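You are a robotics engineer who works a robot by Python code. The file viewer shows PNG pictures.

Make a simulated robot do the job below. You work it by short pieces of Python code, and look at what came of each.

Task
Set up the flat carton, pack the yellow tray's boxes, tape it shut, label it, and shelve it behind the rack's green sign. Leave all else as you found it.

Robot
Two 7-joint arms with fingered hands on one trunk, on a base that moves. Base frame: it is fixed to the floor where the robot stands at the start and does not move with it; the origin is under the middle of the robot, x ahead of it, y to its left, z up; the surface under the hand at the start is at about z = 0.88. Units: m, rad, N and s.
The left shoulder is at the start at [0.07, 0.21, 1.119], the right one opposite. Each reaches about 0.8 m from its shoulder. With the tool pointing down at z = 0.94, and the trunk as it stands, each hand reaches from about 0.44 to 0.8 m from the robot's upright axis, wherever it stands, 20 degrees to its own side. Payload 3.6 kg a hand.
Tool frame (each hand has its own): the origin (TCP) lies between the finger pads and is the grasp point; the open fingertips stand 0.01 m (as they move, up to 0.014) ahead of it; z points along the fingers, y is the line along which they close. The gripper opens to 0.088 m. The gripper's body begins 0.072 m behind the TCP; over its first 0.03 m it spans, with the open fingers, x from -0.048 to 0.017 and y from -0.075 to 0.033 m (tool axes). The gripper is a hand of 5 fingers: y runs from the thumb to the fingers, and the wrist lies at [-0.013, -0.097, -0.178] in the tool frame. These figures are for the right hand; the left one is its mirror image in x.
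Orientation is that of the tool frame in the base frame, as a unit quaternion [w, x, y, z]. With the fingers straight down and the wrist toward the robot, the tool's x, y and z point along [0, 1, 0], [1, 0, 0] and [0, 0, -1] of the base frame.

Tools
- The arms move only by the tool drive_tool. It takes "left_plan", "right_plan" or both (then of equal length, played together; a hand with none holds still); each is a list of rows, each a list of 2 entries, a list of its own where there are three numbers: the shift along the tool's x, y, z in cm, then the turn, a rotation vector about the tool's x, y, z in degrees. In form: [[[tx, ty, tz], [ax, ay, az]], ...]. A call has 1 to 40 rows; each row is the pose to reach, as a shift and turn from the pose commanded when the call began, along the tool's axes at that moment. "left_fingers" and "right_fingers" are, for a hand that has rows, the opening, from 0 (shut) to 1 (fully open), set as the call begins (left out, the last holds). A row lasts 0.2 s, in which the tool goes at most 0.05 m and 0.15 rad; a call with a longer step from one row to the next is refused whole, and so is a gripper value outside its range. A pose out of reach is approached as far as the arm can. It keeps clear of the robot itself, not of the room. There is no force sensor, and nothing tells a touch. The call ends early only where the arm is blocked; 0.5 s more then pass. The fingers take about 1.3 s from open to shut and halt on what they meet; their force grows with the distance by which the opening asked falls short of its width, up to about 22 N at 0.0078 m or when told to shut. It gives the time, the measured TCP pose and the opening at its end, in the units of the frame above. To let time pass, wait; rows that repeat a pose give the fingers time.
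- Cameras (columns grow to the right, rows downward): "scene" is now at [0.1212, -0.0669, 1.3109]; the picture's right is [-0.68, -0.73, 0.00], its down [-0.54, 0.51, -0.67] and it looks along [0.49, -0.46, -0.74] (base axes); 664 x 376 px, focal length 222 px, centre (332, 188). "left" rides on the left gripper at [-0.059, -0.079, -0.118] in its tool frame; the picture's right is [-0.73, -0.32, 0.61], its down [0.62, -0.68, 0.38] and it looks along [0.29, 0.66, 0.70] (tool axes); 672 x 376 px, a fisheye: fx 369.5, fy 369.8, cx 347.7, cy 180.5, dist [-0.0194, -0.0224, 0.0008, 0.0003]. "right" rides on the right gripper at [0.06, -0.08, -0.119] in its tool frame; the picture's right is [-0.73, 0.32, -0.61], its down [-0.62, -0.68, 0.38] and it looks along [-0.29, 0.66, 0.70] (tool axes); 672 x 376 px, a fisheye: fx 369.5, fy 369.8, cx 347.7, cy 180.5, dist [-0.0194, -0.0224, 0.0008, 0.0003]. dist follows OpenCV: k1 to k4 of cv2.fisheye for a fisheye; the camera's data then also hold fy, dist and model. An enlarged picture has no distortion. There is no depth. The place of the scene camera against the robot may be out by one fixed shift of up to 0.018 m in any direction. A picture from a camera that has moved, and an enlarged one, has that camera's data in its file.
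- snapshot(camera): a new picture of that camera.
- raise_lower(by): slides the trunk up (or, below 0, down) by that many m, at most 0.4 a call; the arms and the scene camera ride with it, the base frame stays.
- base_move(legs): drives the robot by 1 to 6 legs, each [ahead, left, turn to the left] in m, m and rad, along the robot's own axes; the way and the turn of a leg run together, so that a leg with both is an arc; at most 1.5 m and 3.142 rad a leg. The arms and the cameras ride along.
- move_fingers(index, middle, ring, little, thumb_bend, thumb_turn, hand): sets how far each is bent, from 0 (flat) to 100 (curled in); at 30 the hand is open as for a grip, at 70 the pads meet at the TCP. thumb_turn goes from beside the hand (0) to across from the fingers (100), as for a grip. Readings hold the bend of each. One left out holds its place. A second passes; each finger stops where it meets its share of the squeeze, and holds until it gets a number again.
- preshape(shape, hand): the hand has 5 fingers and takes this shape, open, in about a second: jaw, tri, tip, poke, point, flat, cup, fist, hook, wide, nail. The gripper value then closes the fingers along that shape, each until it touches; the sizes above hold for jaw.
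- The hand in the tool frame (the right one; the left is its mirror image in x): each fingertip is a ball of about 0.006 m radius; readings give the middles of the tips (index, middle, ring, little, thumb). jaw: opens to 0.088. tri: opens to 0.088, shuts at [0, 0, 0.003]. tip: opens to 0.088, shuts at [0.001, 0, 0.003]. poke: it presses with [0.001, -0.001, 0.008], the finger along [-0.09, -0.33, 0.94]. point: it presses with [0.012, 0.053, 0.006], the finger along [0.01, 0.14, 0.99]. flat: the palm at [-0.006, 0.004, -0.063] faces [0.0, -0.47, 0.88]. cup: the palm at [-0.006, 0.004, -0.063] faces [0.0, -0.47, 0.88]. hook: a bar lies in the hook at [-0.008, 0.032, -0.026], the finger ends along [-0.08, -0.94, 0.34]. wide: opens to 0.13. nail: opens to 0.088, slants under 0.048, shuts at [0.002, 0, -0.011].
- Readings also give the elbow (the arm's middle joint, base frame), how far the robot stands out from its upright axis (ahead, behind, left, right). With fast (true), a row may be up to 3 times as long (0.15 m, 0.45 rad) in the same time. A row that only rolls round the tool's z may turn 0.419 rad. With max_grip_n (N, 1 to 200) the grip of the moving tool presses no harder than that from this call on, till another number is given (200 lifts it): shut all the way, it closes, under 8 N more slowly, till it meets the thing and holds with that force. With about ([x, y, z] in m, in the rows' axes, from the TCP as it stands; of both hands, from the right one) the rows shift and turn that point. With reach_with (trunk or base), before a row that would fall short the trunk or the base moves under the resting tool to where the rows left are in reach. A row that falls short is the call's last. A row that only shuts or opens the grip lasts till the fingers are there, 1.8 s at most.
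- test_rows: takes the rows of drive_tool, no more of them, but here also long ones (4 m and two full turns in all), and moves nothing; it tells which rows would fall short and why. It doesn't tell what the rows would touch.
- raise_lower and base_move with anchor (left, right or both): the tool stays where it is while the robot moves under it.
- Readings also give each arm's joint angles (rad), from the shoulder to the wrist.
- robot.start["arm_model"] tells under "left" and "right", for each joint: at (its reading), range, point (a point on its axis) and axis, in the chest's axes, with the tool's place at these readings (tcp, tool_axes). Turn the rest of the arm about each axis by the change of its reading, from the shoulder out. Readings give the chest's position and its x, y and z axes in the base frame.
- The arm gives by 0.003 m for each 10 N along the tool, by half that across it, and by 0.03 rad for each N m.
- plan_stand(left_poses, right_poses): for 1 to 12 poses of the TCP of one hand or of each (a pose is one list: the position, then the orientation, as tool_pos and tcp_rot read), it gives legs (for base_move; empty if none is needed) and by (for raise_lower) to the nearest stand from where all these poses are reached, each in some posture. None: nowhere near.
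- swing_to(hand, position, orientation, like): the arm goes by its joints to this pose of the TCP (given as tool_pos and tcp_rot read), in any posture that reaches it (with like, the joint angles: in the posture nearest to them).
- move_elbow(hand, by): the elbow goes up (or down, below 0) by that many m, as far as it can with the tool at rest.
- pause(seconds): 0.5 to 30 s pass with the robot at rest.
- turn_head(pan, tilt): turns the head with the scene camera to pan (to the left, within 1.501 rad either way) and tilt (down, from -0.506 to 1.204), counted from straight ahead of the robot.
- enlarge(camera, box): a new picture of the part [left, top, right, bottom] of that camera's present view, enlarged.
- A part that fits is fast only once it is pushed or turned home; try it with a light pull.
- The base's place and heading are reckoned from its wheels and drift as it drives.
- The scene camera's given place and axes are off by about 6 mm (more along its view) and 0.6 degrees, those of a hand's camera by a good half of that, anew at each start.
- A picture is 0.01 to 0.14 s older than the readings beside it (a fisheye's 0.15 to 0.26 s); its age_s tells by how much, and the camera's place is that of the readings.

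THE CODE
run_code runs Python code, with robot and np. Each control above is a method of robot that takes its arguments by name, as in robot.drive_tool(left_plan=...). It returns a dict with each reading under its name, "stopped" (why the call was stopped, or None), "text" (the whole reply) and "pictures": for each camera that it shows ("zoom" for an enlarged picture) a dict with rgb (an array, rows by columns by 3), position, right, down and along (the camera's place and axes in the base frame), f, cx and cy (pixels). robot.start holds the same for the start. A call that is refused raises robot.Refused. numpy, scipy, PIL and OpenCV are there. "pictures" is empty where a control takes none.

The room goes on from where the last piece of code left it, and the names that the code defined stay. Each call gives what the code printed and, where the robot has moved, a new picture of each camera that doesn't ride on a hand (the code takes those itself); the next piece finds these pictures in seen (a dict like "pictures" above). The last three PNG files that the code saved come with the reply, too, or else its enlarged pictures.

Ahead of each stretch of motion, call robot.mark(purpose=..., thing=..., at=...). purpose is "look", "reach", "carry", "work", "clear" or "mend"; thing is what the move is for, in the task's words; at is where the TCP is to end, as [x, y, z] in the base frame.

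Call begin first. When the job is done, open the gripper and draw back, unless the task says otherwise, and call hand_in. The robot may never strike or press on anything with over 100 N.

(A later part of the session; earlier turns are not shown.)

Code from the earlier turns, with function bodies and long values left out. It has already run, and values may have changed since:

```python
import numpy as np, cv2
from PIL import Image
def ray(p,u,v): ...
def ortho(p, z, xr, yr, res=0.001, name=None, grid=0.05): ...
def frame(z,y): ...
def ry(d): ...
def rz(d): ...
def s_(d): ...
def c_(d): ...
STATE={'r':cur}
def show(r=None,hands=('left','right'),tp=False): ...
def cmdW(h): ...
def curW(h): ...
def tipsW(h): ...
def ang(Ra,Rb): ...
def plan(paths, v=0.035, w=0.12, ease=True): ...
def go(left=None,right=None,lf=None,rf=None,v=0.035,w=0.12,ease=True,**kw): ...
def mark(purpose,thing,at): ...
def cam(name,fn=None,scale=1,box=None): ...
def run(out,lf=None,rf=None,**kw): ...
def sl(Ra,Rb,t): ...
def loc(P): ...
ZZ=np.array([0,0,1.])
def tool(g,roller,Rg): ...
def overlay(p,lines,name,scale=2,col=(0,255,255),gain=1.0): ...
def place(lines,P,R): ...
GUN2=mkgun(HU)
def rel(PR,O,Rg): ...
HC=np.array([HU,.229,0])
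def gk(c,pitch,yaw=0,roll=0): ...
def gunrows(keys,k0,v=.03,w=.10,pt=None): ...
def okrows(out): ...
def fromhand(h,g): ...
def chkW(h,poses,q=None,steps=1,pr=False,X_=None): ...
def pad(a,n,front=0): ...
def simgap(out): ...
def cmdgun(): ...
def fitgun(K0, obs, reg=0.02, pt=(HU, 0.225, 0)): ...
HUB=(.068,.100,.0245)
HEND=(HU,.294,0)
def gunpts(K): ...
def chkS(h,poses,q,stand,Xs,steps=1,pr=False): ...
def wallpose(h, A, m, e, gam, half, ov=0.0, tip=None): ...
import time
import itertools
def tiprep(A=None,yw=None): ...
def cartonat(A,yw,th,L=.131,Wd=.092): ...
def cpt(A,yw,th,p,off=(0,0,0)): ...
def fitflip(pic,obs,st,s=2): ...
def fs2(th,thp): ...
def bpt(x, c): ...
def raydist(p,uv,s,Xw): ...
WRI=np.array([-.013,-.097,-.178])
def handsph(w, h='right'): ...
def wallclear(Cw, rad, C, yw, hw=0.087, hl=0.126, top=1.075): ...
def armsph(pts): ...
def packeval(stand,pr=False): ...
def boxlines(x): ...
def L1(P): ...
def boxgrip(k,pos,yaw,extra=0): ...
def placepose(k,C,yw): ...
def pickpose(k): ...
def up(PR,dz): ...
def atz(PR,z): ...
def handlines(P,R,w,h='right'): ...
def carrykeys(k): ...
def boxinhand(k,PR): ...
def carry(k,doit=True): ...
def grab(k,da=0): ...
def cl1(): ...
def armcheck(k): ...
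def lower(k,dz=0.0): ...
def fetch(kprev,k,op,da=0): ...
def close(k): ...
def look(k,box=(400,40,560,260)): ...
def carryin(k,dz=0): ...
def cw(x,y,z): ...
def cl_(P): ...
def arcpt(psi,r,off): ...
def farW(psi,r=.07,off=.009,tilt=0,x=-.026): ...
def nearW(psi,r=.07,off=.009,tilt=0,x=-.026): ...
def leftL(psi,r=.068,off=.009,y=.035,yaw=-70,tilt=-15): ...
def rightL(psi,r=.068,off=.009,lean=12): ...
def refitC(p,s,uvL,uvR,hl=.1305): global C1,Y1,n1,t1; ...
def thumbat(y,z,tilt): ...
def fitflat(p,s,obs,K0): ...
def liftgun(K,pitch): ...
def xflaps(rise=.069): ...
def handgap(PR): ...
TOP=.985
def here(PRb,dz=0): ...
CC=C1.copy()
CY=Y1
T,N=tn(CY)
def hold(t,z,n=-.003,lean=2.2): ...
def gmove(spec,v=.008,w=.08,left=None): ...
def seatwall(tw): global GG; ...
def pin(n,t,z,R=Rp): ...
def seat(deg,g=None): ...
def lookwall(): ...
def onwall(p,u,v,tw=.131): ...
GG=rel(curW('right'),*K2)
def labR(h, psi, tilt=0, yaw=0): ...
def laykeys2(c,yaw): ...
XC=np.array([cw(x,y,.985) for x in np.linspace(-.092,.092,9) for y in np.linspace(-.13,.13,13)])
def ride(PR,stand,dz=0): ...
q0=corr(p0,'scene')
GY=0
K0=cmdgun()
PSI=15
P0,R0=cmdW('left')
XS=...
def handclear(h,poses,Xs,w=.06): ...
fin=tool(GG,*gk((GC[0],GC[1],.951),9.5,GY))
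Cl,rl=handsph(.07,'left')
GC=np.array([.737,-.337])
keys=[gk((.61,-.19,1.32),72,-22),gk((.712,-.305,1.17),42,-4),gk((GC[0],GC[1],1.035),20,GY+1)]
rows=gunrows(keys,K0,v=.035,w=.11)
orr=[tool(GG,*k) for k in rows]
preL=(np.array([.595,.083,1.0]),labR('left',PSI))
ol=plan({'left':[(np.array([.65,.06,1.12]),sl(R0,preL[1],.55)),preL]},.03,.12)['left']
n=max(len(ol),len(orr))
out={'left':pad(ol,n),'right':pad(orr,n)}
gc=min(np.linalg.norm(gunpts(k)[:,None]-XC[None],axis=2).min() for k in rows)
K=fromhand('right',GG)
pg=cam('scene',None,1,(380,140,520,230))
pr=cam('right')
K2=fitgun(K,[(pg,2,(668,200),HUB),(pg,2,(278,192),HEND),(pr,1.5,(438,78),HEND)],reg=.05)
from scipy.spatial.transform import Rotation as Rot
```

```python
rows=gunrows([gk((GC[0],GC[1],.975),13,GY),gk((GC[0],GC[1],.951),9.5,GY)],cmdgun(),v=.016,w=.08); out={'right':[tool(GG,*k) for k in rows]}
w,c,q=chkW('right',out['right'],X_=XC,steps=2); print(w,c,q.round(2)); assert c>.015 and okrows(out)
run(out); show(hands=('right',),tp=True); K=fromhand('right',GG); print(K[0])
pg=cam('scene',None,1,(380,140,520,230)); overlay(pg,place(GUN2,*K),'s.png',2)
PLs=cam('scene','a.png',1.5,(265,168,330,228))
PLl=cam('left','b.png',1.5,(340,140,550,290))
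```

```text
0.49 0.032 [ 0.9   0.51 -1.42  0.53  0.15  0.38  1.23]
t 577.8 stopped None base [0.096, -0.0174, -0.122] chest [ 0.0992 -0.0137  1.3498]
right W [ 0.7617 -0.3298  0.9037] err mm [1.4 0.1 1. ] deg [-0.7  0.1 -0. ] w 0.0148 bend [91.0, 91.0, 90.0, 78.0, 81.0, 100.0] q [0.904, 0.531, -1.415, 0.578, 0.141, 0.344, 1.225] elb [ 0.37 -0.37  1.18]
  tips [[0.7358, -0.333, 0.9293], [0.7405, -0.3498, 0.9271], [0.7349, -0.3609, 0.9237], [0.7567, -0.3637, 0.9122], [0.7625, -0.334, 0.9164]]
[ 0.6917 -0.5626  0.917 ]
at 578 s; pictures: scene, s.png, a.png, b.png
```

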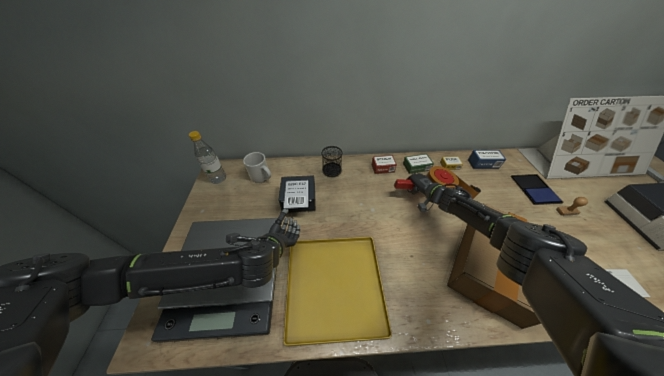

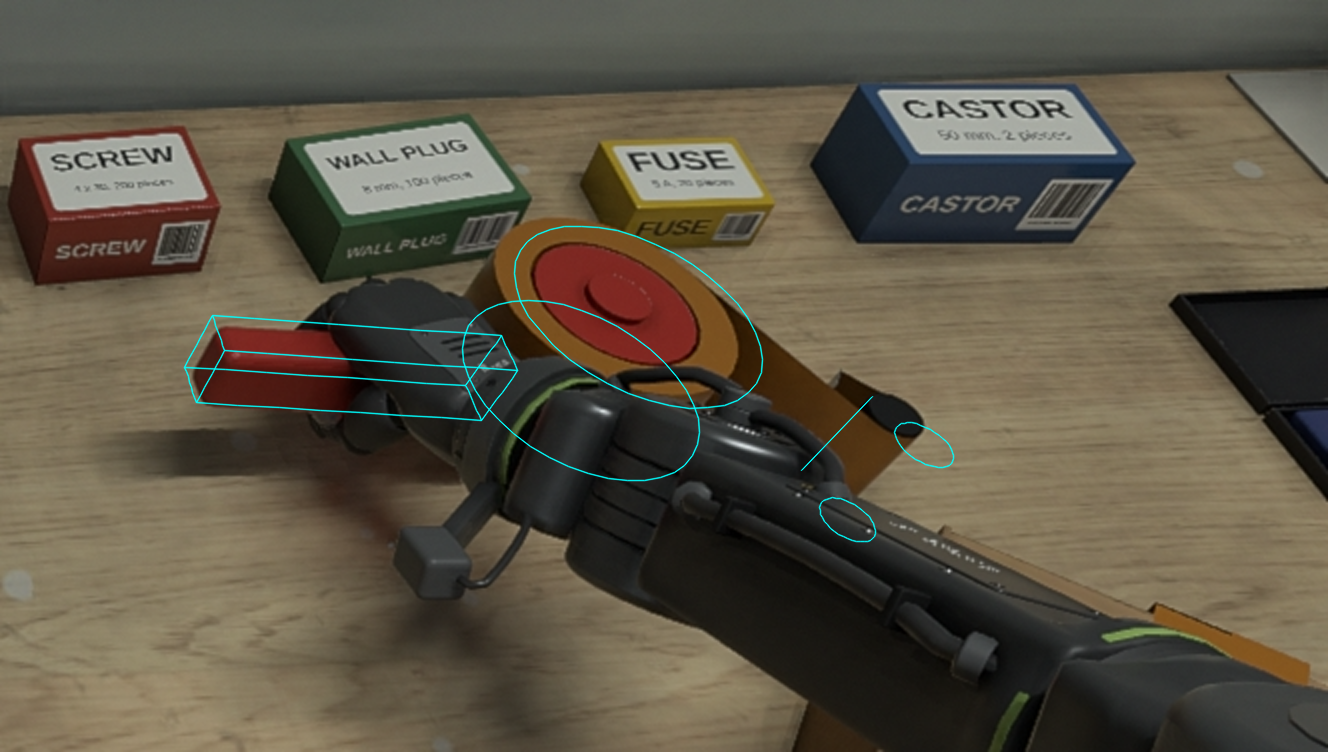

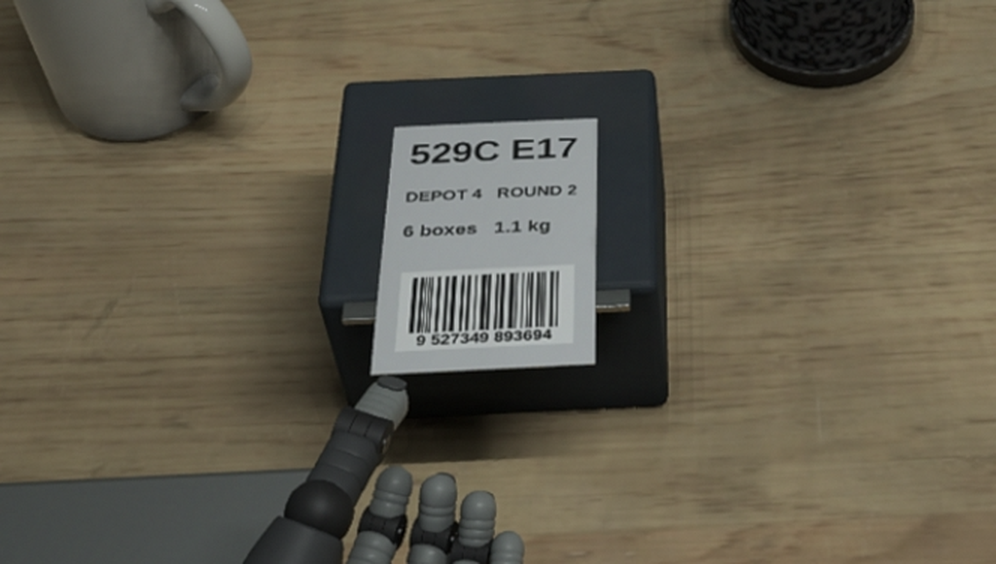

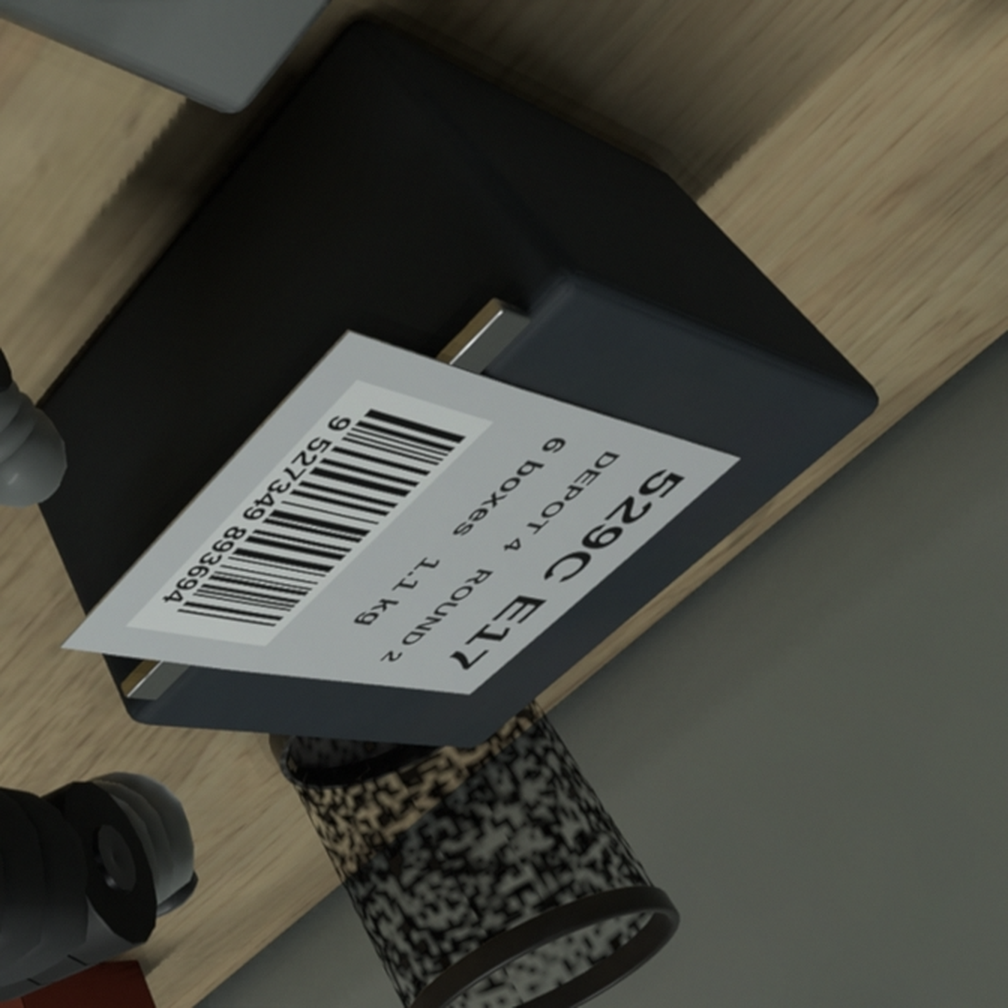

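```python
P,R=cmdW('right'); mark('clear','tape gun',P+[-.08,0,.2])
run({'right':[(P,R)]*2},rf=.3); show(hands=('right',),tp=True)
pg=cam('scene',None,1,(380,140,520,230)); 
Korig=(np.array([.707,-.566,.908]),rz(4.5)); overlay(pg,place(GUN2,*Korig),'s.png',2)
def tri(obs):
    A=np.zeros((3,3));b=np.zeros(3);rs=[]
    for p,s,uv in obs:
        o,d=ray(p,uv[0]/s,uv[1]/s); M=np.eye(3)-np.outer(d,d); A+=M;b+=M@o; rs.append((o,d))
    x=np.linalg.solve(A,b); return x,max(np.linalg.norm(np.cross(x-o,d)) for o,d in rs)
LC={}
for nm,a,b in [('nl',(370,375),(349,331)),('nr',(595,364),(61,648)),('fl',(394,127),(741,458)),('fr',(598,118),(469,695)),('plate l',(342,322),(503,307)),('plate r',(630,309),(128,697))]:
    x,e=tri([(PLs,1.5,a),(PLl,1.5,b)]); LC[nm]=x; print(nm,x.round(4),round(e,4))
print(np.linalg.norm(LC['nl']-LC['nr']),np.linalg.norm(LC['nl']-LC['fl']))
p=cam('scene',None,1,(250,205,310,245)); overlay(p,[],'a.png',1.5,gain=1.3); Psc=p
```

```text
t 579.0 stopped None base [0.096, -0.0174, -0.122] chest [ 0.0974 -0.0138  1.3507]
right W [ 0.762  -0.3298  0.9047] err mm [1.7 0.1 2. ] deg [-0.8 -0.1 -0.2] w 0.0151 bend [71.0, 70.0, 70.0, 69.0, 61.0, 100.0] q [0.902, 0.532, -1.407, 0.583, 0.143, 0.339, 1.216] elb [ 0.37 -0.37  1.18]
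  tips [[0.767, -0.3233, 0.9073], [0.7728, -0.3364, 0.906], [0.775, -0.3501, 0.9057], [0.7763, -0.364, 0.9132], [0.7526, -0.3328, 0.8983]]
nl [0.657  0.1058 0.9576] 0.0008
nr [0.6585 0.0299 0.9567] 0.0013
fl [0.7703 0.1063 0.9581] 0.0004
fr [0.7716 0.0303 0.9576] 0.0008
plate l [0.6805 0.1177 0.9572] 0.001
plate r [0.6824 0.0184 0.9564] 0.0018
0.0759677704059908 0.11335691397089503
at 579 s; pictures: scene, s.png, a.png
```

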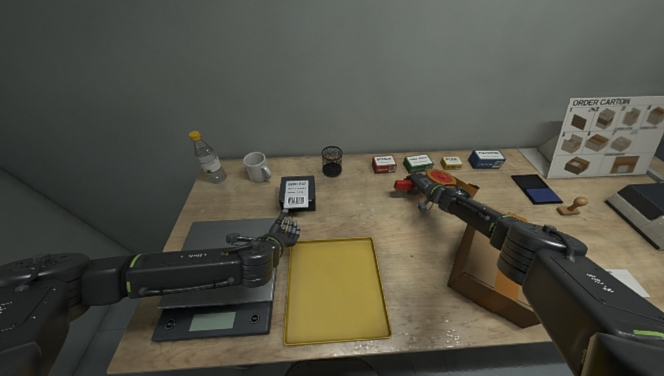

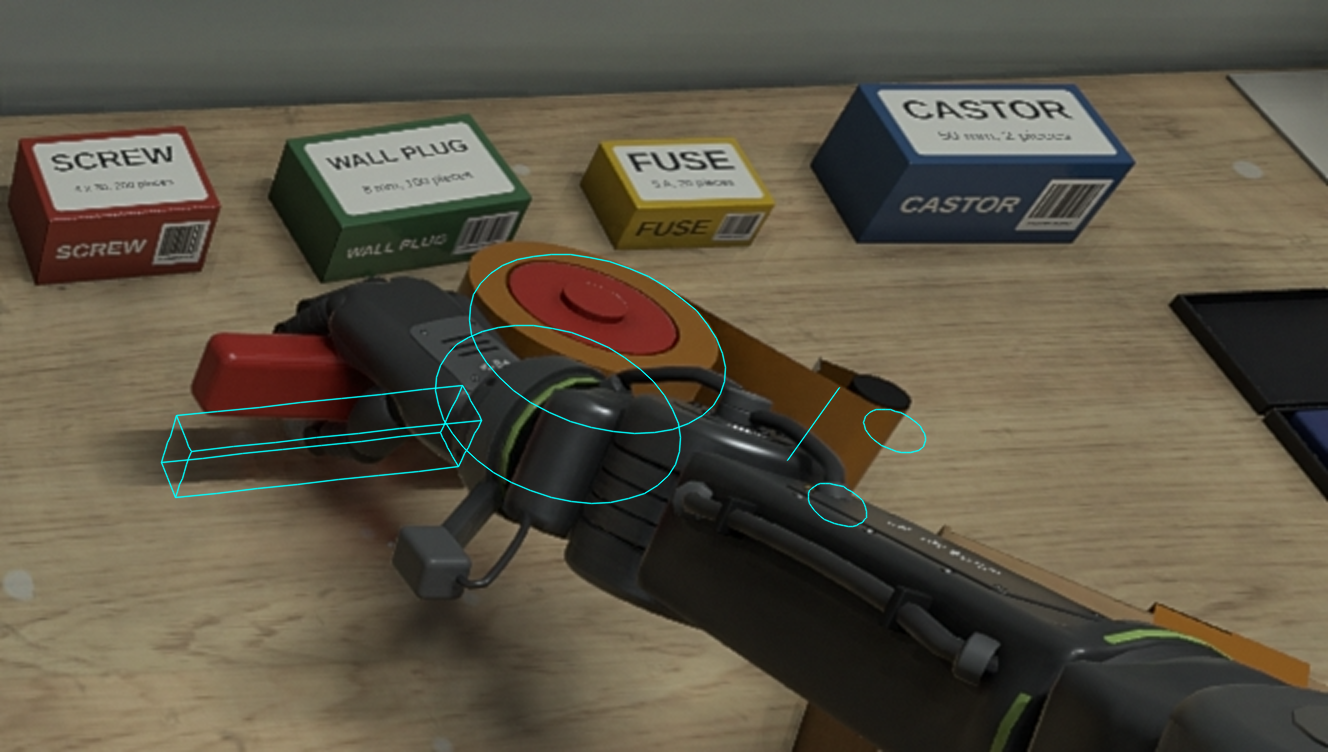

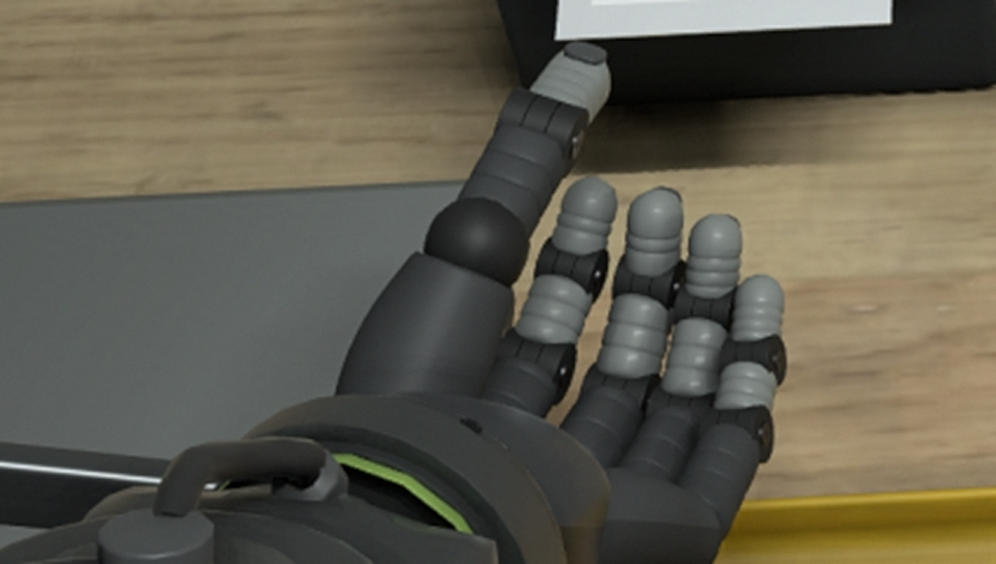

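```python
LG=np.array([.6662,.068,.9573]); RG=labR('left',PSI)
LYAW=np.degrees(np.arctan2((LC['fl']+LC['fr']-LC['nl']-LC['nr'])[1],(LC['fl']+LC['fr']-LC['nl']-LC['nr'])[0])); LCEN=(LC['fl']+LC['fr']+LC['nl']+LC['nr'])/4; print(LYAW,LCEN)
LH=rel((LG,RG),LCEN,rz(LYAW))      # hand in label axes (x along the label, away from the grip)
HL,HW=.057,.038
def labK(theta,dz=0,n=.047,t=0):
    R=rz(CY-90)@ry(theta); far=CC+n*N+(t-HL)*T+(TOP+dz)*ZZ; return far-R@[HL,0,0],R
def pinP(dz,t=-.043,n=.047,gam=12,e=None): 
    e=N if e is None else e
    return wallpose('right',CC+n*N+t*T+TOP*ZZ,-ZZ,e,gam,dz,tip=np.array([.005,.049,.002]))
print(tool(LH,*labK(18))[0],pinP(.004)[0])
def lookP(P): return np.array(P),frame(-ZZ*c_(15)+s_(15)*np.array([.3,.95,0]),np.array([.3,.95,0])*c_(15)+ZZ*s_(15))
qL=np.array(STATE['r']['left_joint angles']); qR=np.array(STATE['r']['right_joint angles']); res=[]
A_=CC+.94*ZZ
for stand in itertools.product([-.03,.03],[-.40,-.33,-.26],[-15,-25,-35],[1.27,1.35]):
    l=chkS('left',[tool(LH,*labK(18,.08)),tool(LH,*labK(18))],qL,stand,XC,steps=6)[:2]
    r=chkS('right',[pinP(.1,e=rz(-30)@N),pinP(0,e=rz(-30)@N)],np.array([.9,.7,-1.2,1.4,.2,.3,1.2]),stand,XC,steps=6)
    e=-T*c_(20)-ZZ*s_(20)
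    gl=chkS('left',[wallpose('left',A_,-N,e,37,.092)],np.array([.9,.6,-1.3,1.6,1.2,-1,-1.5]),stand,XC,steps=8)[0]
    gr=chkS('right',[wallpose('right',A_,N,e,37,.092)],np.array([.9,.6,-1.3,1.6,1.2,-1,1.5]),stand,XC,steps=8)[0]
    res.append((min(l[0],r[0]),l[0],r[0],gl,gr,stand,r[2].round(1).tolist()))
res.sort(reverse=True); print(*res[:16],sep='\n')
```

```text
0.20536982468970538 [0.7144 0.0681 0.9575]
[ 0.4521 -0.4507  1.0173] [ 0.4976 -0.5408  1.0175]
(0.41, 0.42, 0.41, 0.4, 0.74, (-0.03, -0.33, -15, 1.35), [1.6, 0.3, -2.0, 1.3, 1.6, -0.9, 0.4])
(0.39, 0.54, 0.39, 0.46, 0.84, (-0.03, -0.26, -15, 1.35), [1.5, 0.5, -2.0, 1.3, 1.6, -1.0, 0.2])
(0.38, 0.41, 0.38, 0.64, 0.73, (0.03, -0.26, -15, 1.35), [1.5, 0.6, -2.0, 1.6, 1.4, -1.0, 0.4])
(0.35, 0.36, 0.35, 0.51, 0.44, (-0.03, -0.33, -15, 1.27), [1.8, 0.3, -2.1, 1.4, 1.8, -1.0, 0.4])
(0.32, 0.37, 0.32, 0.77, 0.44, (0.03, -0.26, -15, 1.27), [1.8, 0.6, -2.1, 1.7, 1.6, -1.0, 0.4])
(0.29, 0.29, 0.42, 0.66, 0.8, (0.03, -0.26, -25, 1.35), [1.6, 0.3, -2.0, 1.4, 1.6, -0.9, 0.3])
(0.28, 0.28, 0.41, 0.29, 0.69, (-0.03, -0.4, -15, 1.35), [1.6, 0.2, -2.0, 1.3, 1.6, -1.0, 0.5])
(0.27, 0.27, 0.37, 0.44, 0.83, (-0.03, -0.33, -25, 1.35), [1.5, 0.0, -2.0, 1.1, 1.7, -1.0, 0.2])
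(0.24, 0.24, 0.4, 0.55, 0.63, (0.03, -0.33, -15, 1.35), [1.6, 0.5, -2.0, 1.6, 1.4, -1.0, 0.6])
(0.23, 0.23, 0.36, 0.8, 0.51, (0.03, -0.26, -25, 1.27), [1.8, 0.3, -2.1, 1.5, 1.8, -1.0, 0.3])
(0.22, 0.22, 0.32, 0.43, 0.39, (-0.03, -0.4, -15, 1.27), [1.7, 0.2, -2.0, 1.4, 1.7, -1.0, 0.5])
(0.2, 0.2, 0.31, 0.55, 0.54, (-0.03, -0.33, -25, 1.27), [1.7, 0.1, -2.0, 1.2, 1.9, -1.0, 0.2])
(0.18, 0.18, 0.35, 0.63, 0.33, (0.03, -0.33, -15, 1.27), [1.8, 0.5, -2.1, 1.7, 1.6, -1.0, 0.6])
(0.15, 0.15, 0.39, 0.55, 0.89, (0.03, -0.26, -35, 1.35), [1.5, 0.1, -2.0, 1.2, 1.6, -1.0, 0.1])
(0.15, 0.15, 0.3, 0.32, 0.78, (-0.03, -0.4, -25, 1.35), [1.5, -0.1, -1.9, 1.0, 1.6, -1.0, 0.3])
(0.14, 0.14, 0.14, 0.03, 0.94, (-0.03, -0.33, -35, 1.35), [1.4, -0.3, -1.9, 0.7, 1.7, -1.1, -0.0])
at 579 s; pictures: none, as the robot has not moved
```

```python
S2=(0.0,-.32,-15,1.35)
def camview(h,P,R,Xw):
    sx=1 if h=='right' else -1
    o=P+R@np.array([sx*.06,-.08,-.119]); d=R.T@(Xw-o); d/=np.linalg.norm(d)
    ri=np.array([-.73,.32*sx,-.61*sx]); dn=np.array([-.62*sx,-.68,.38]); al=np.array([-.29*sx,.66,.70])
    th=np.arccos(d@al); r=np.hypot(d@ri,d@dn); return 347.7+369.5*th*(d@ri)/r,180.5+369.5*th*(d@dn)/r,o
FW=CC-.13*T+.955*ZZ; pin0=pinP(.0,e=rz(-15)@N); rng=np.random.default_rng(1); res=[]; t0=time.time()
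for i in range(4000):
    P=np.array([rng.uniform(.5,.72),rng.uniform(-.85,-.62),rng.uniform(1.06,1.16)]); R=Rot.from_rotvec(rng.normal(size=3)*.4).as_matrix()@pin0[1]
    u,v,o=camview('right',P,R,FW)
    if not(60<u<300 and 45<v<330): continue
    g=np.degrees(np.arcsin((o-FW)@-T/np.linalg.norm(o-FW)))
    wr=P+R@WRI; ds=np.linalg.norm(wr-np.array([.013,-.541,1.35]))
    if g<9 or ds>.585: continue
    res.append((g-np.degrees(ang(R,pin0[1]))*.1,g,P,R,u,v,ds))
res.sort(key=lambda r:-r[0]); print(len(res)); good=[]
for s,g,P,R,u,v,ds in res[:14]:
    w,c,q=chkS('right',[(P,R)],np.array([1.3,.4,-1.8,1.0,1.2,-.7,.6]),S2,XC,steps=8)
    print(round(g),P.round(2),round(np.degrees(ang(R,pin0[1]))),round(u),round(v),round(ds,2),w,q.round(1)); good.append((P,R,q))
```

```text
code280:6: RuntimeWarning: invalid value encountered in arccos
  th=np.arccos(d@al); r=np.hypot(d@ri,d@dn); return 347.7+369.5*th*(d@ri)/r,180.5+369.5*th*(d@dn)/r,o
1
10 [ 0.56 -0.81  1.08] 29 92 58 0.58 0.42 [ 1.5  0.6 -1.8  0.7  2.  -1.  -0.5]
at 579 s; pictures: none, as the robot has not moved
```

```python
for stand in [(.04,-.34,-12,1.35),(.04,-.34,-5,1.35),(.05,-.38,-5,1.35),(.02,-.38,-5,1.35),(0,-.42,0,1.35)]:
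    l=chkS('left',[tool(LH,*labK(18,.08)),tool(LH,*labK(18))],qL,stand,XC,steps=6)
    r=chkS('right',[pinP(.1,e=rz(-10)@N),pinP(0,e=rz(-10)@N)],np.array([1.5,.5,-2,1.4,1.6,-1,.2]),stand,XC,steps=6)
    e=-T*c_(20)-ZZ*s_(20)
    gl=chkS('left',[wallpose('left',A_,-N,e,37,.092)],np.array([.9,.6,-1.3,1.6,1.2,-1,-1.5]),stand,XC,steps=8)[0]
    gr=chkS('right',[wallpose('right',A_,N,e,37,.092)],np.array([.9,.6,-1.3,1.6,1.2,-1,1.5]),stand,XC,steps=8)[0]
    print(stand,l[0],l[2].round(1),r[0],gl,gr)
def looksearch(stand,nn=20000):
    sh=np.array([stand[0],stand[1],stand[3]])+rz(stand[2])@[.07,-.21,0]; res=[]; pin0=pinP(.0,e=N)
    for i in range(nn):
        R=Rot.from_rotvec(rng.normal(size=3)*.45).as_matrix()@pin0[1]
        d=np.array([1,rng.uniform(-1,-.3),rng.uniform(-.5,0)]); wr=sh+d/np.linalg.norm(d)*rng.uniform(.52,.575); P=wr-R@WRI
        if P[2]<1.03: continue
        u,v,o=camview('right',P,R,FW)
        if not(50<u<300 and 40<v<330): continue
        g=np.degrees(np.arcsin((o-FW)@-T/np.linalg.norm(o-FW))); res.append((g-np.degrees(ang(R,pin0[1]))*.08,g,P,R,u,v))
    res.sort(key=lambda r:-r[0]); good=[]
    for s,g,P,R,u,v in res[:10]:
        w,c,q=chkS('right',[(P,R)],np.array([1.5,.6,-1.8,.8,1.9,-1,-.4]),stand,XC,steps=8)
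        print(round(g),P.round(2),round(np.degrees(ang(R,pin0[1]))),round(u),round(v),w,q.round(1)); good.append((P,R,q))
    return good
import warnings; warnings.filterwarnings('ignore')
good=looksearch((.04,-.35,-8,1.35))
```

```text
(0.04, -0.34, -12, 1.35) 0.24 [ 1.3  0.5 -1.9  2.1  0.5 -1.  -1.8] 0.42 0.53 0.59
(0.04, -0.34, -5, 1.35) 0.33 [ 1.3  0.4 -1.9  2.   0.5 -0.9 -1.9] 0.37 0.5 0.44
(0.05, -0.38, -5, 1.35) 0.21 [ 1.2  0.5 -1.9  2.2  0.5 -0.9 -2. ] 0.43 0.48 0.41
(0.02, -0.38, -5, 1.35) 0.3 [ 1.3  0.5 -1.9  2.1  0.6 -0.9 -2. ] 0.42 0.4 0.51
(0, -0.42, 0, 1.35) 0.37 [ 1.3  0.6 -1.9  2.   0.7 -0.8 -2.2] 0.42 0.25 0.49
19 [ 0.66 -0.73  1.04] 24 59 74 0.58 [ 1.4  0.7 -1.7  0.9  2.  -0.8 -0.9]
19 [ 0.64 -0.81  1.1 ] 29 52 44 0.5 [ 1.5  0.8 -1.6  0.9  2.  -0.9 -0.9]
19 [ 0.65 -0.75  1.06] 30 87 42 0.54 [ 1.3  0.8 -1.5  0.9  2.  -0.9 -1.2]
22 [ 0.66 -0.8   1.14] 73 50 328 0.49 [ 1.6  0.8 -1.7  0.8  2.  -0.9  0.1]
21 [ 0.63 -0.73  1.07] 59 293 42 0.37 [ 1.5  0.8 -1.7  1.   2.2 -1.  -2. ]
22 [ 0.6  -0.72  1.12] 75 212 139 0.03 [ 1.5  0.8 -1.9  0.8  2.7 -1.4 -2.4]
21 [ 0.6  -0.79  1.09] 61 280 50 0.22 [ 1.3  0.9 -1.5  0.9  2.3 -1.2 -2.2]
19 [ 0.64 -0.72  1.07] 39 214 48 0.36 [ 1.5  0.7 -1.7  0.9  2.2 -1.1 -1.6]
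17 [ 0.64 -0.75  1.1 ] 18 173 49 0.31 [ 1.6  0.7 -1.8  0.8  2.1 -1.1 -1.2]
20 [ 0.6  -0.72  1.04] 61 276 98 0.24 [ 1.2  0.8 -1.5  0.9  2.3 -1.2 -2.1]
at 579 s; pictures: none, as the robot has not moved
```

```python
S2=(.03,-.36,-6,1.35); LOOK=good[2][:2]; qlook=good[2][2]
P,R=cmdW('right')
orr=plan({'right':[(P+[0,0,.006],R),(P+[0,0,.016],R),(P+[-.012,0,.065],R),(P+[-.045,-.02,.15],R)]},[.003,.006,.025,.04],ease=False)['right']
ol=plan({'left':[(LG+[-.042,.008,.004],RG),(LG+[-.018,.002,0],RG),LG_:=(LG,RG)]},[.015,.01,.006])['left']
n=max(len(ol),len(orr)); out={'left':pad(ol,n),'right':pad(orr,n)}
XS=np.array([[a,b,z] for a in np.arange(.40,.655,.015) for b in np.arange(.115,.25,.015) for z in (.91,.93)]+[[.689,b,z] for b in np.arange(.005,.125,.01) for z in np.arange(.88,.957,.01)]+[[.681,b,.956] for b in np.arange(.018,.118,.005)])
hc=handclear('left',ol,XS,.035); print(n,hc,chkW('left',ol,X_=XS,steps=2),chkW('right',orr,X_=XC,steps=2)[:2])
assert okrows(out) and min(hc)>.003
mark('reach','label',LG)
run(out,rf=1.0); show(tp=True)
pg=cam('scene',None,1,(380,140,520,230)); overlay(pg,place(GUN2,*Korig),'s.png',1.5)
PLs=cam('scene','a.png',1.5,(275,185,325,225))
PLl=cam('left','b.png',1.5,(260,150,480,330))
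```

```text
10 [0.025, 0.018, 0.012, 0.012, 0.013, 0.015, 0.017, 0.017, 0.014, 0.012] (0.37, 0.001, array([ 0.4998,  0.6012, -1.1354,  1.6926, -0.121 , -0.8468, -1.9881])) (0.47, 0.034)
t 581.8 stopped None base [0.096, -0.0174, -0.122] chest [ 0.0995 -0.0133  1.3507]
left W [0.6654 0.0709 0.958 ] err mm [-0.8  2.9  0.7] deg [-0.1 -0.1  0.2] w 0.0356 bend [54.0, 54.0, 53.0, 53.0, 53.0, 100.0] q [0.845, 0.67, -1.607, 1.707, -0.131, -0.881, -1.59] elb [0.38 0.35 1.18]
  tips [[0.6691, 0.075, 0.9354], [0.6658, 0.0611, 0.9341], [0.6604, 0.0481, 0.9339], [0.6468, 0.039, 0.9322], [0.6681, 0.0711, 0.9821]]
right W [ 0.7177 -0.349   1.0509] err mm [ 2.3  0.9 -1.8] deg [-0.2  0.1 -0.1] w 0.0808 bend [31.0, 30.0, 30.0, 30.0, 35.0, 97.0] q [1.253, 1.038, -1.721, 1.419, 0.215, -0.003, 1.396] elb [ 0.3  -0.49  1.29]
  tips [[0.7594, -0.3344, 1.071], [0.7653, -0.3479, 1.0696], [0.7681, -0.3617, 1.0707], [0.7621, -0.3773, 1.0821], [0.675, -0.3581, 1.0276]]
at 583 s; pictures: scene, s.png, a.png, b.png
```

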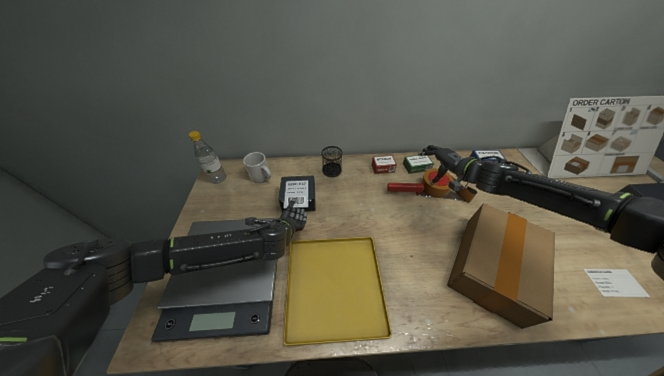

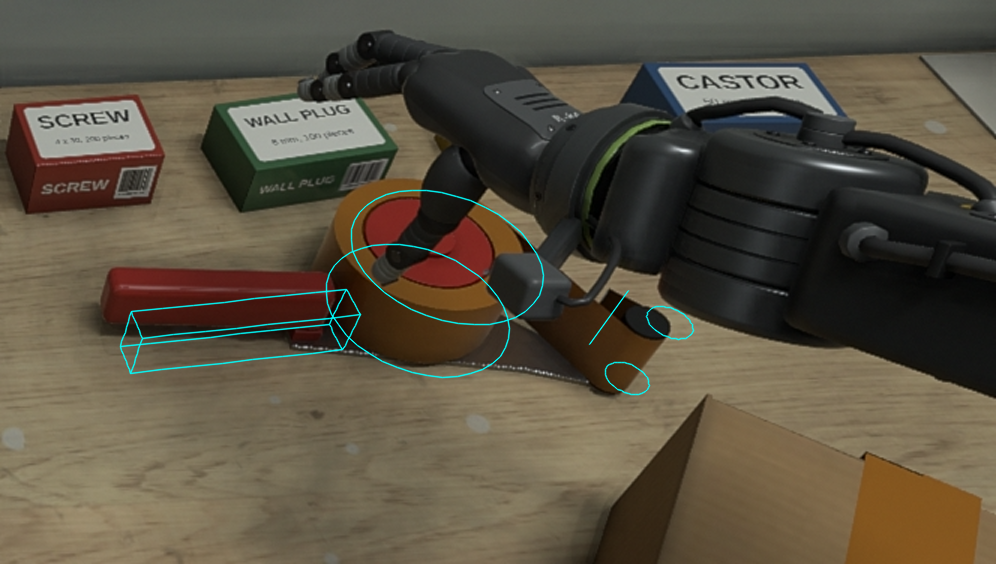

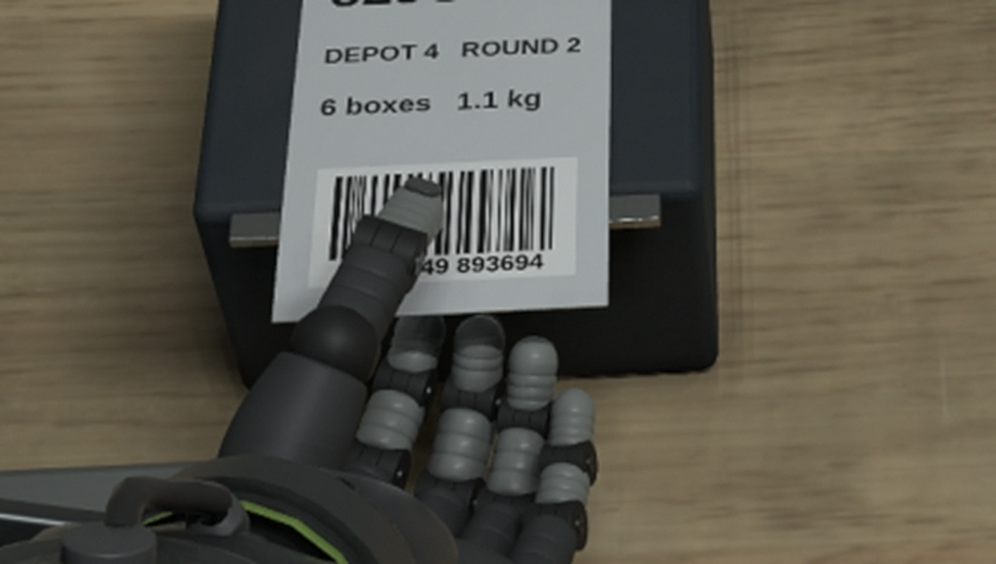

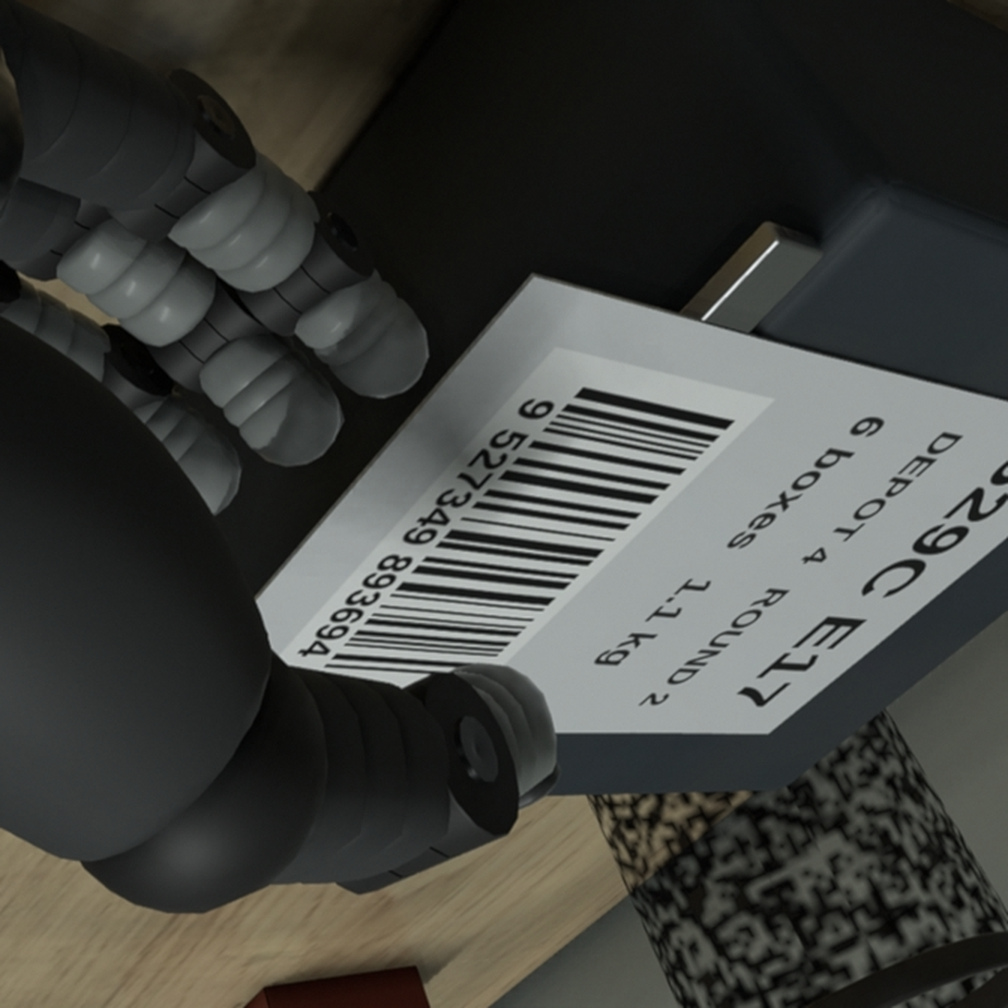

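```python
a=ortho(q0,.935,(0.62,.88),(-.68,-0.2),res=.0005,grid=.05); b=ortho(pg,.935,(0.62,.88),(-.68,-0.2),res=.0005,grid=.05)
Image.fromarray(np.vstack([a,b])).save('o.png')
for nm,a_,b_ in [('nl',(272,322),(532,274)),('plate l',(230,243),(775,229))]:
    x,e=tri([(PLs,1.5,a_),(PLl,1.5,b_)]); print(nm,x.round(4),round(e,4))
tp=tipsW('left'); sph=lambda c,r=.006:[[c+r*(np.cos(t)*PLl['right']+np.sin(t)*PLl['down']) for t in np.linspace(0,6.3,20)]]
overlay(PLl,sum([sph(np.array(t)) for t in tp],[])+[[LC[k] for k in('nl','nr','fr','fl','nl')]],'b.png',1.5)
```

```text
nl [0.659  0.106  0.9552] 0.0009
plate l [0.6828 0.118  0.9544] 0.001
at 583 s; pictures: o.png, b.png
```

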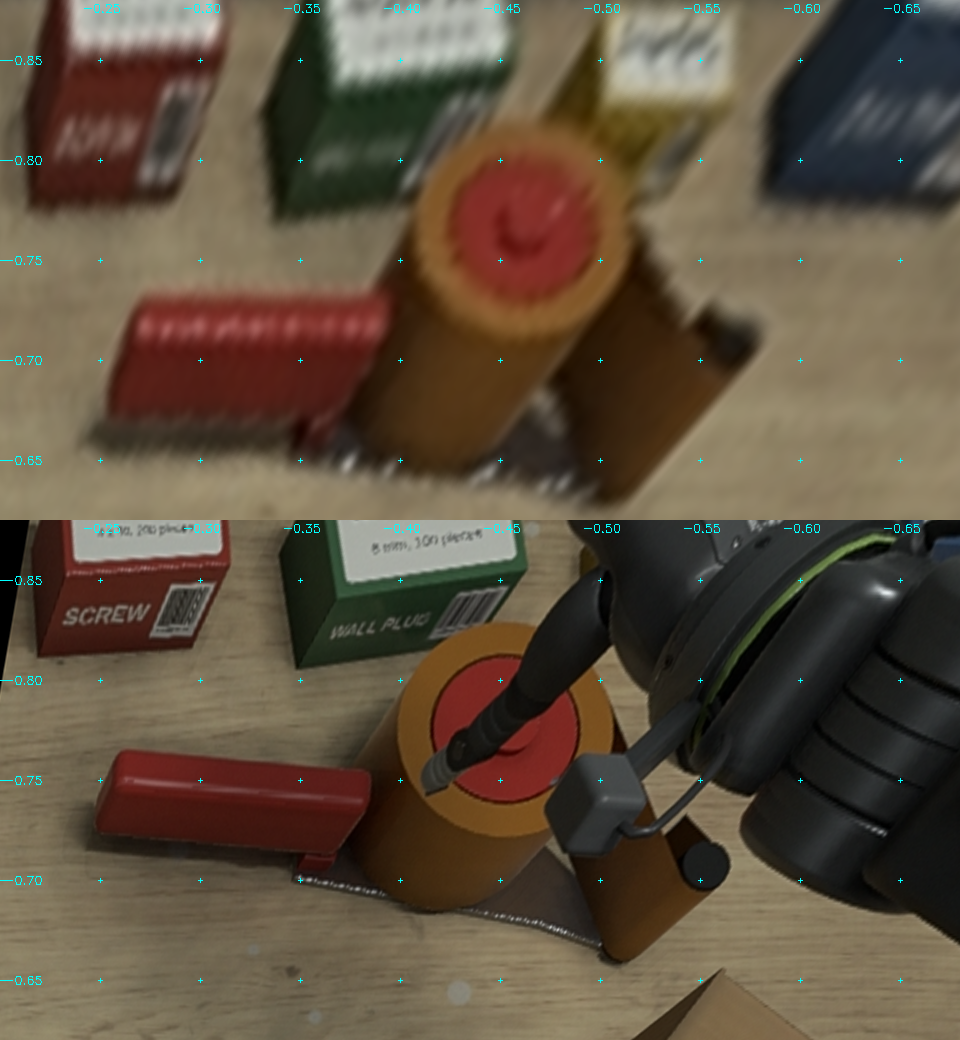

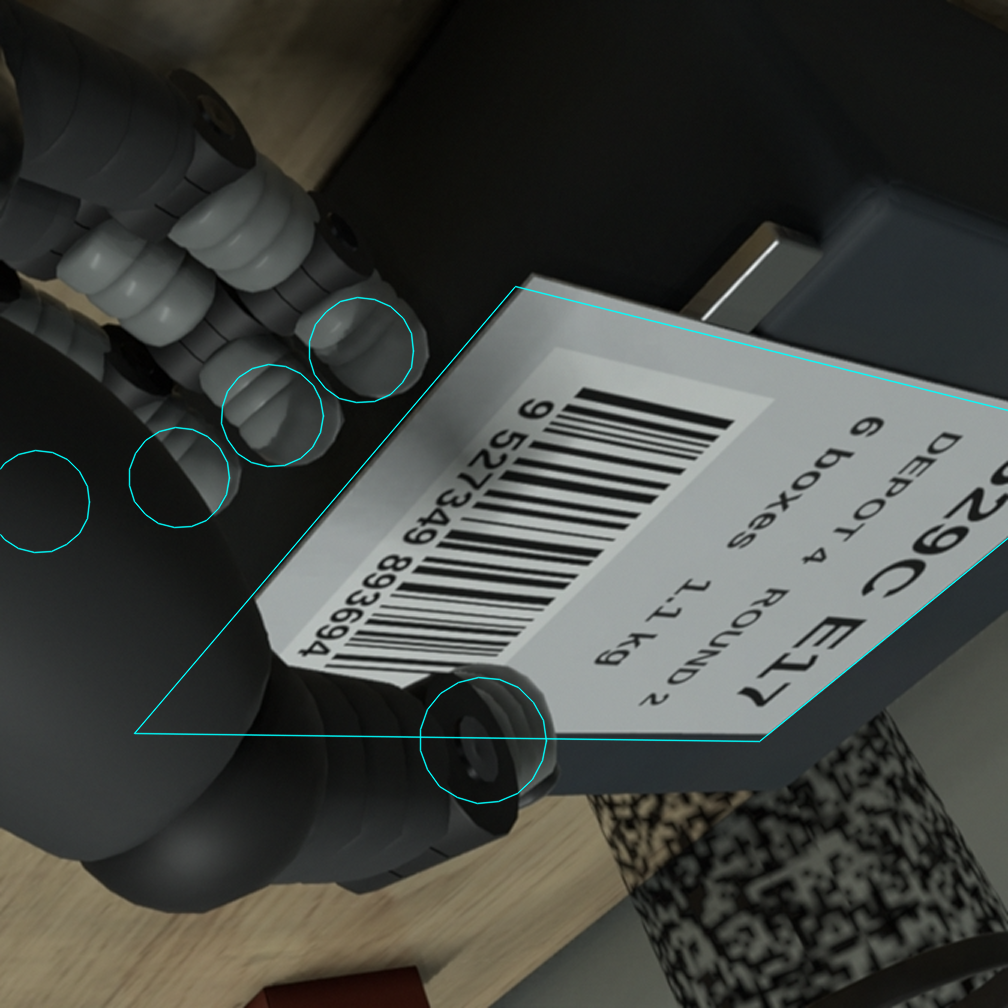

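```python
P=LG+[.002,0,-.0005]
mark('work','label',P+[-.012,0,.012])
run({'left':[(P,RG)]*4},lf=0.0); show(hands=('left',),tp=True)
PLl=cam('left','b.png',1.2,(260,150,480,330))
LH=rel(curW('left'),LCEN,rz(LYAW))
go(left=[(P+[-.012,0,.012],RG)],v=.004); show(hands=('left',),tp=True)
def labfrom(): P,R=curW('left'); Rl=R@LH[1].T; return P-Rl@LH[0],Rl
def lablines(K): return [[K[0]+K[1]@np.array([a*HL,b*HW,0]) for a,b in[(-1,-1),(-1,1),(1,1),(1,-1),(-1,-1)]]]
PLs=cam('scene',None,1,(265,168,330,228)); overlay(PLs,lablines(labfrom()),'a.png',1.5)
PLl=cam('left'); overlay(PLl,lablines(labfrom()),'c.png',2)
```

```text
t 584.5 stopped None base [0.096, -0.0174, -0.122] chest [ 0.0994 -0.0133  1.3507]
left W [0.6682 0.0722 0.9566] err mm [-0.   4.2 -0.2] deg [-0.2 -0.   0.1] w 0.0075 bend [69.0, 69.0, 70.0, 67.0, 63.0, 100.0] q [0.846, 0.668, -1.607, 1.696, -0.129, -0.874, -1.592] elb [0.38 0.35 1.18]
  tips [[0.6733, 0.077, 0.9504], [0.6691, 0.0626, 0.9495], [0.6629, 0.0497, 0.9518], [0.6489, 0.0398, 0.9463], [0.67, 0.0717, 0.969]]
t 587.0 stopped None base [0.096, -0.0174, -0.122] chest [ 0.0993 -0.0133  1.3507]
left W [0.6569 0.0708 0.9683] err mm [ 0.7  2.8 -0.5] deg [-0.1 -0.1 -0. ] w 0.0 bend [71.0, 71.0, 72.0, 72.0, 70.0, 100.0] q [0.848, 0.698, -1.607, 1.775, -0.124, -0.923, -1.6] elb [0.38 0.36 1.18]
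  tips [[0.6602, 0.0755, 0.9675], [0.6576, 0.0633, 0.9662], [0.6514, 0.0483, 0.9698], [0.6388, 0.0392, 0.9677], [0.6583, 0.0707, 0.9743]]
at 588 s; pictures: scene, b.png, a.png, c.png
```

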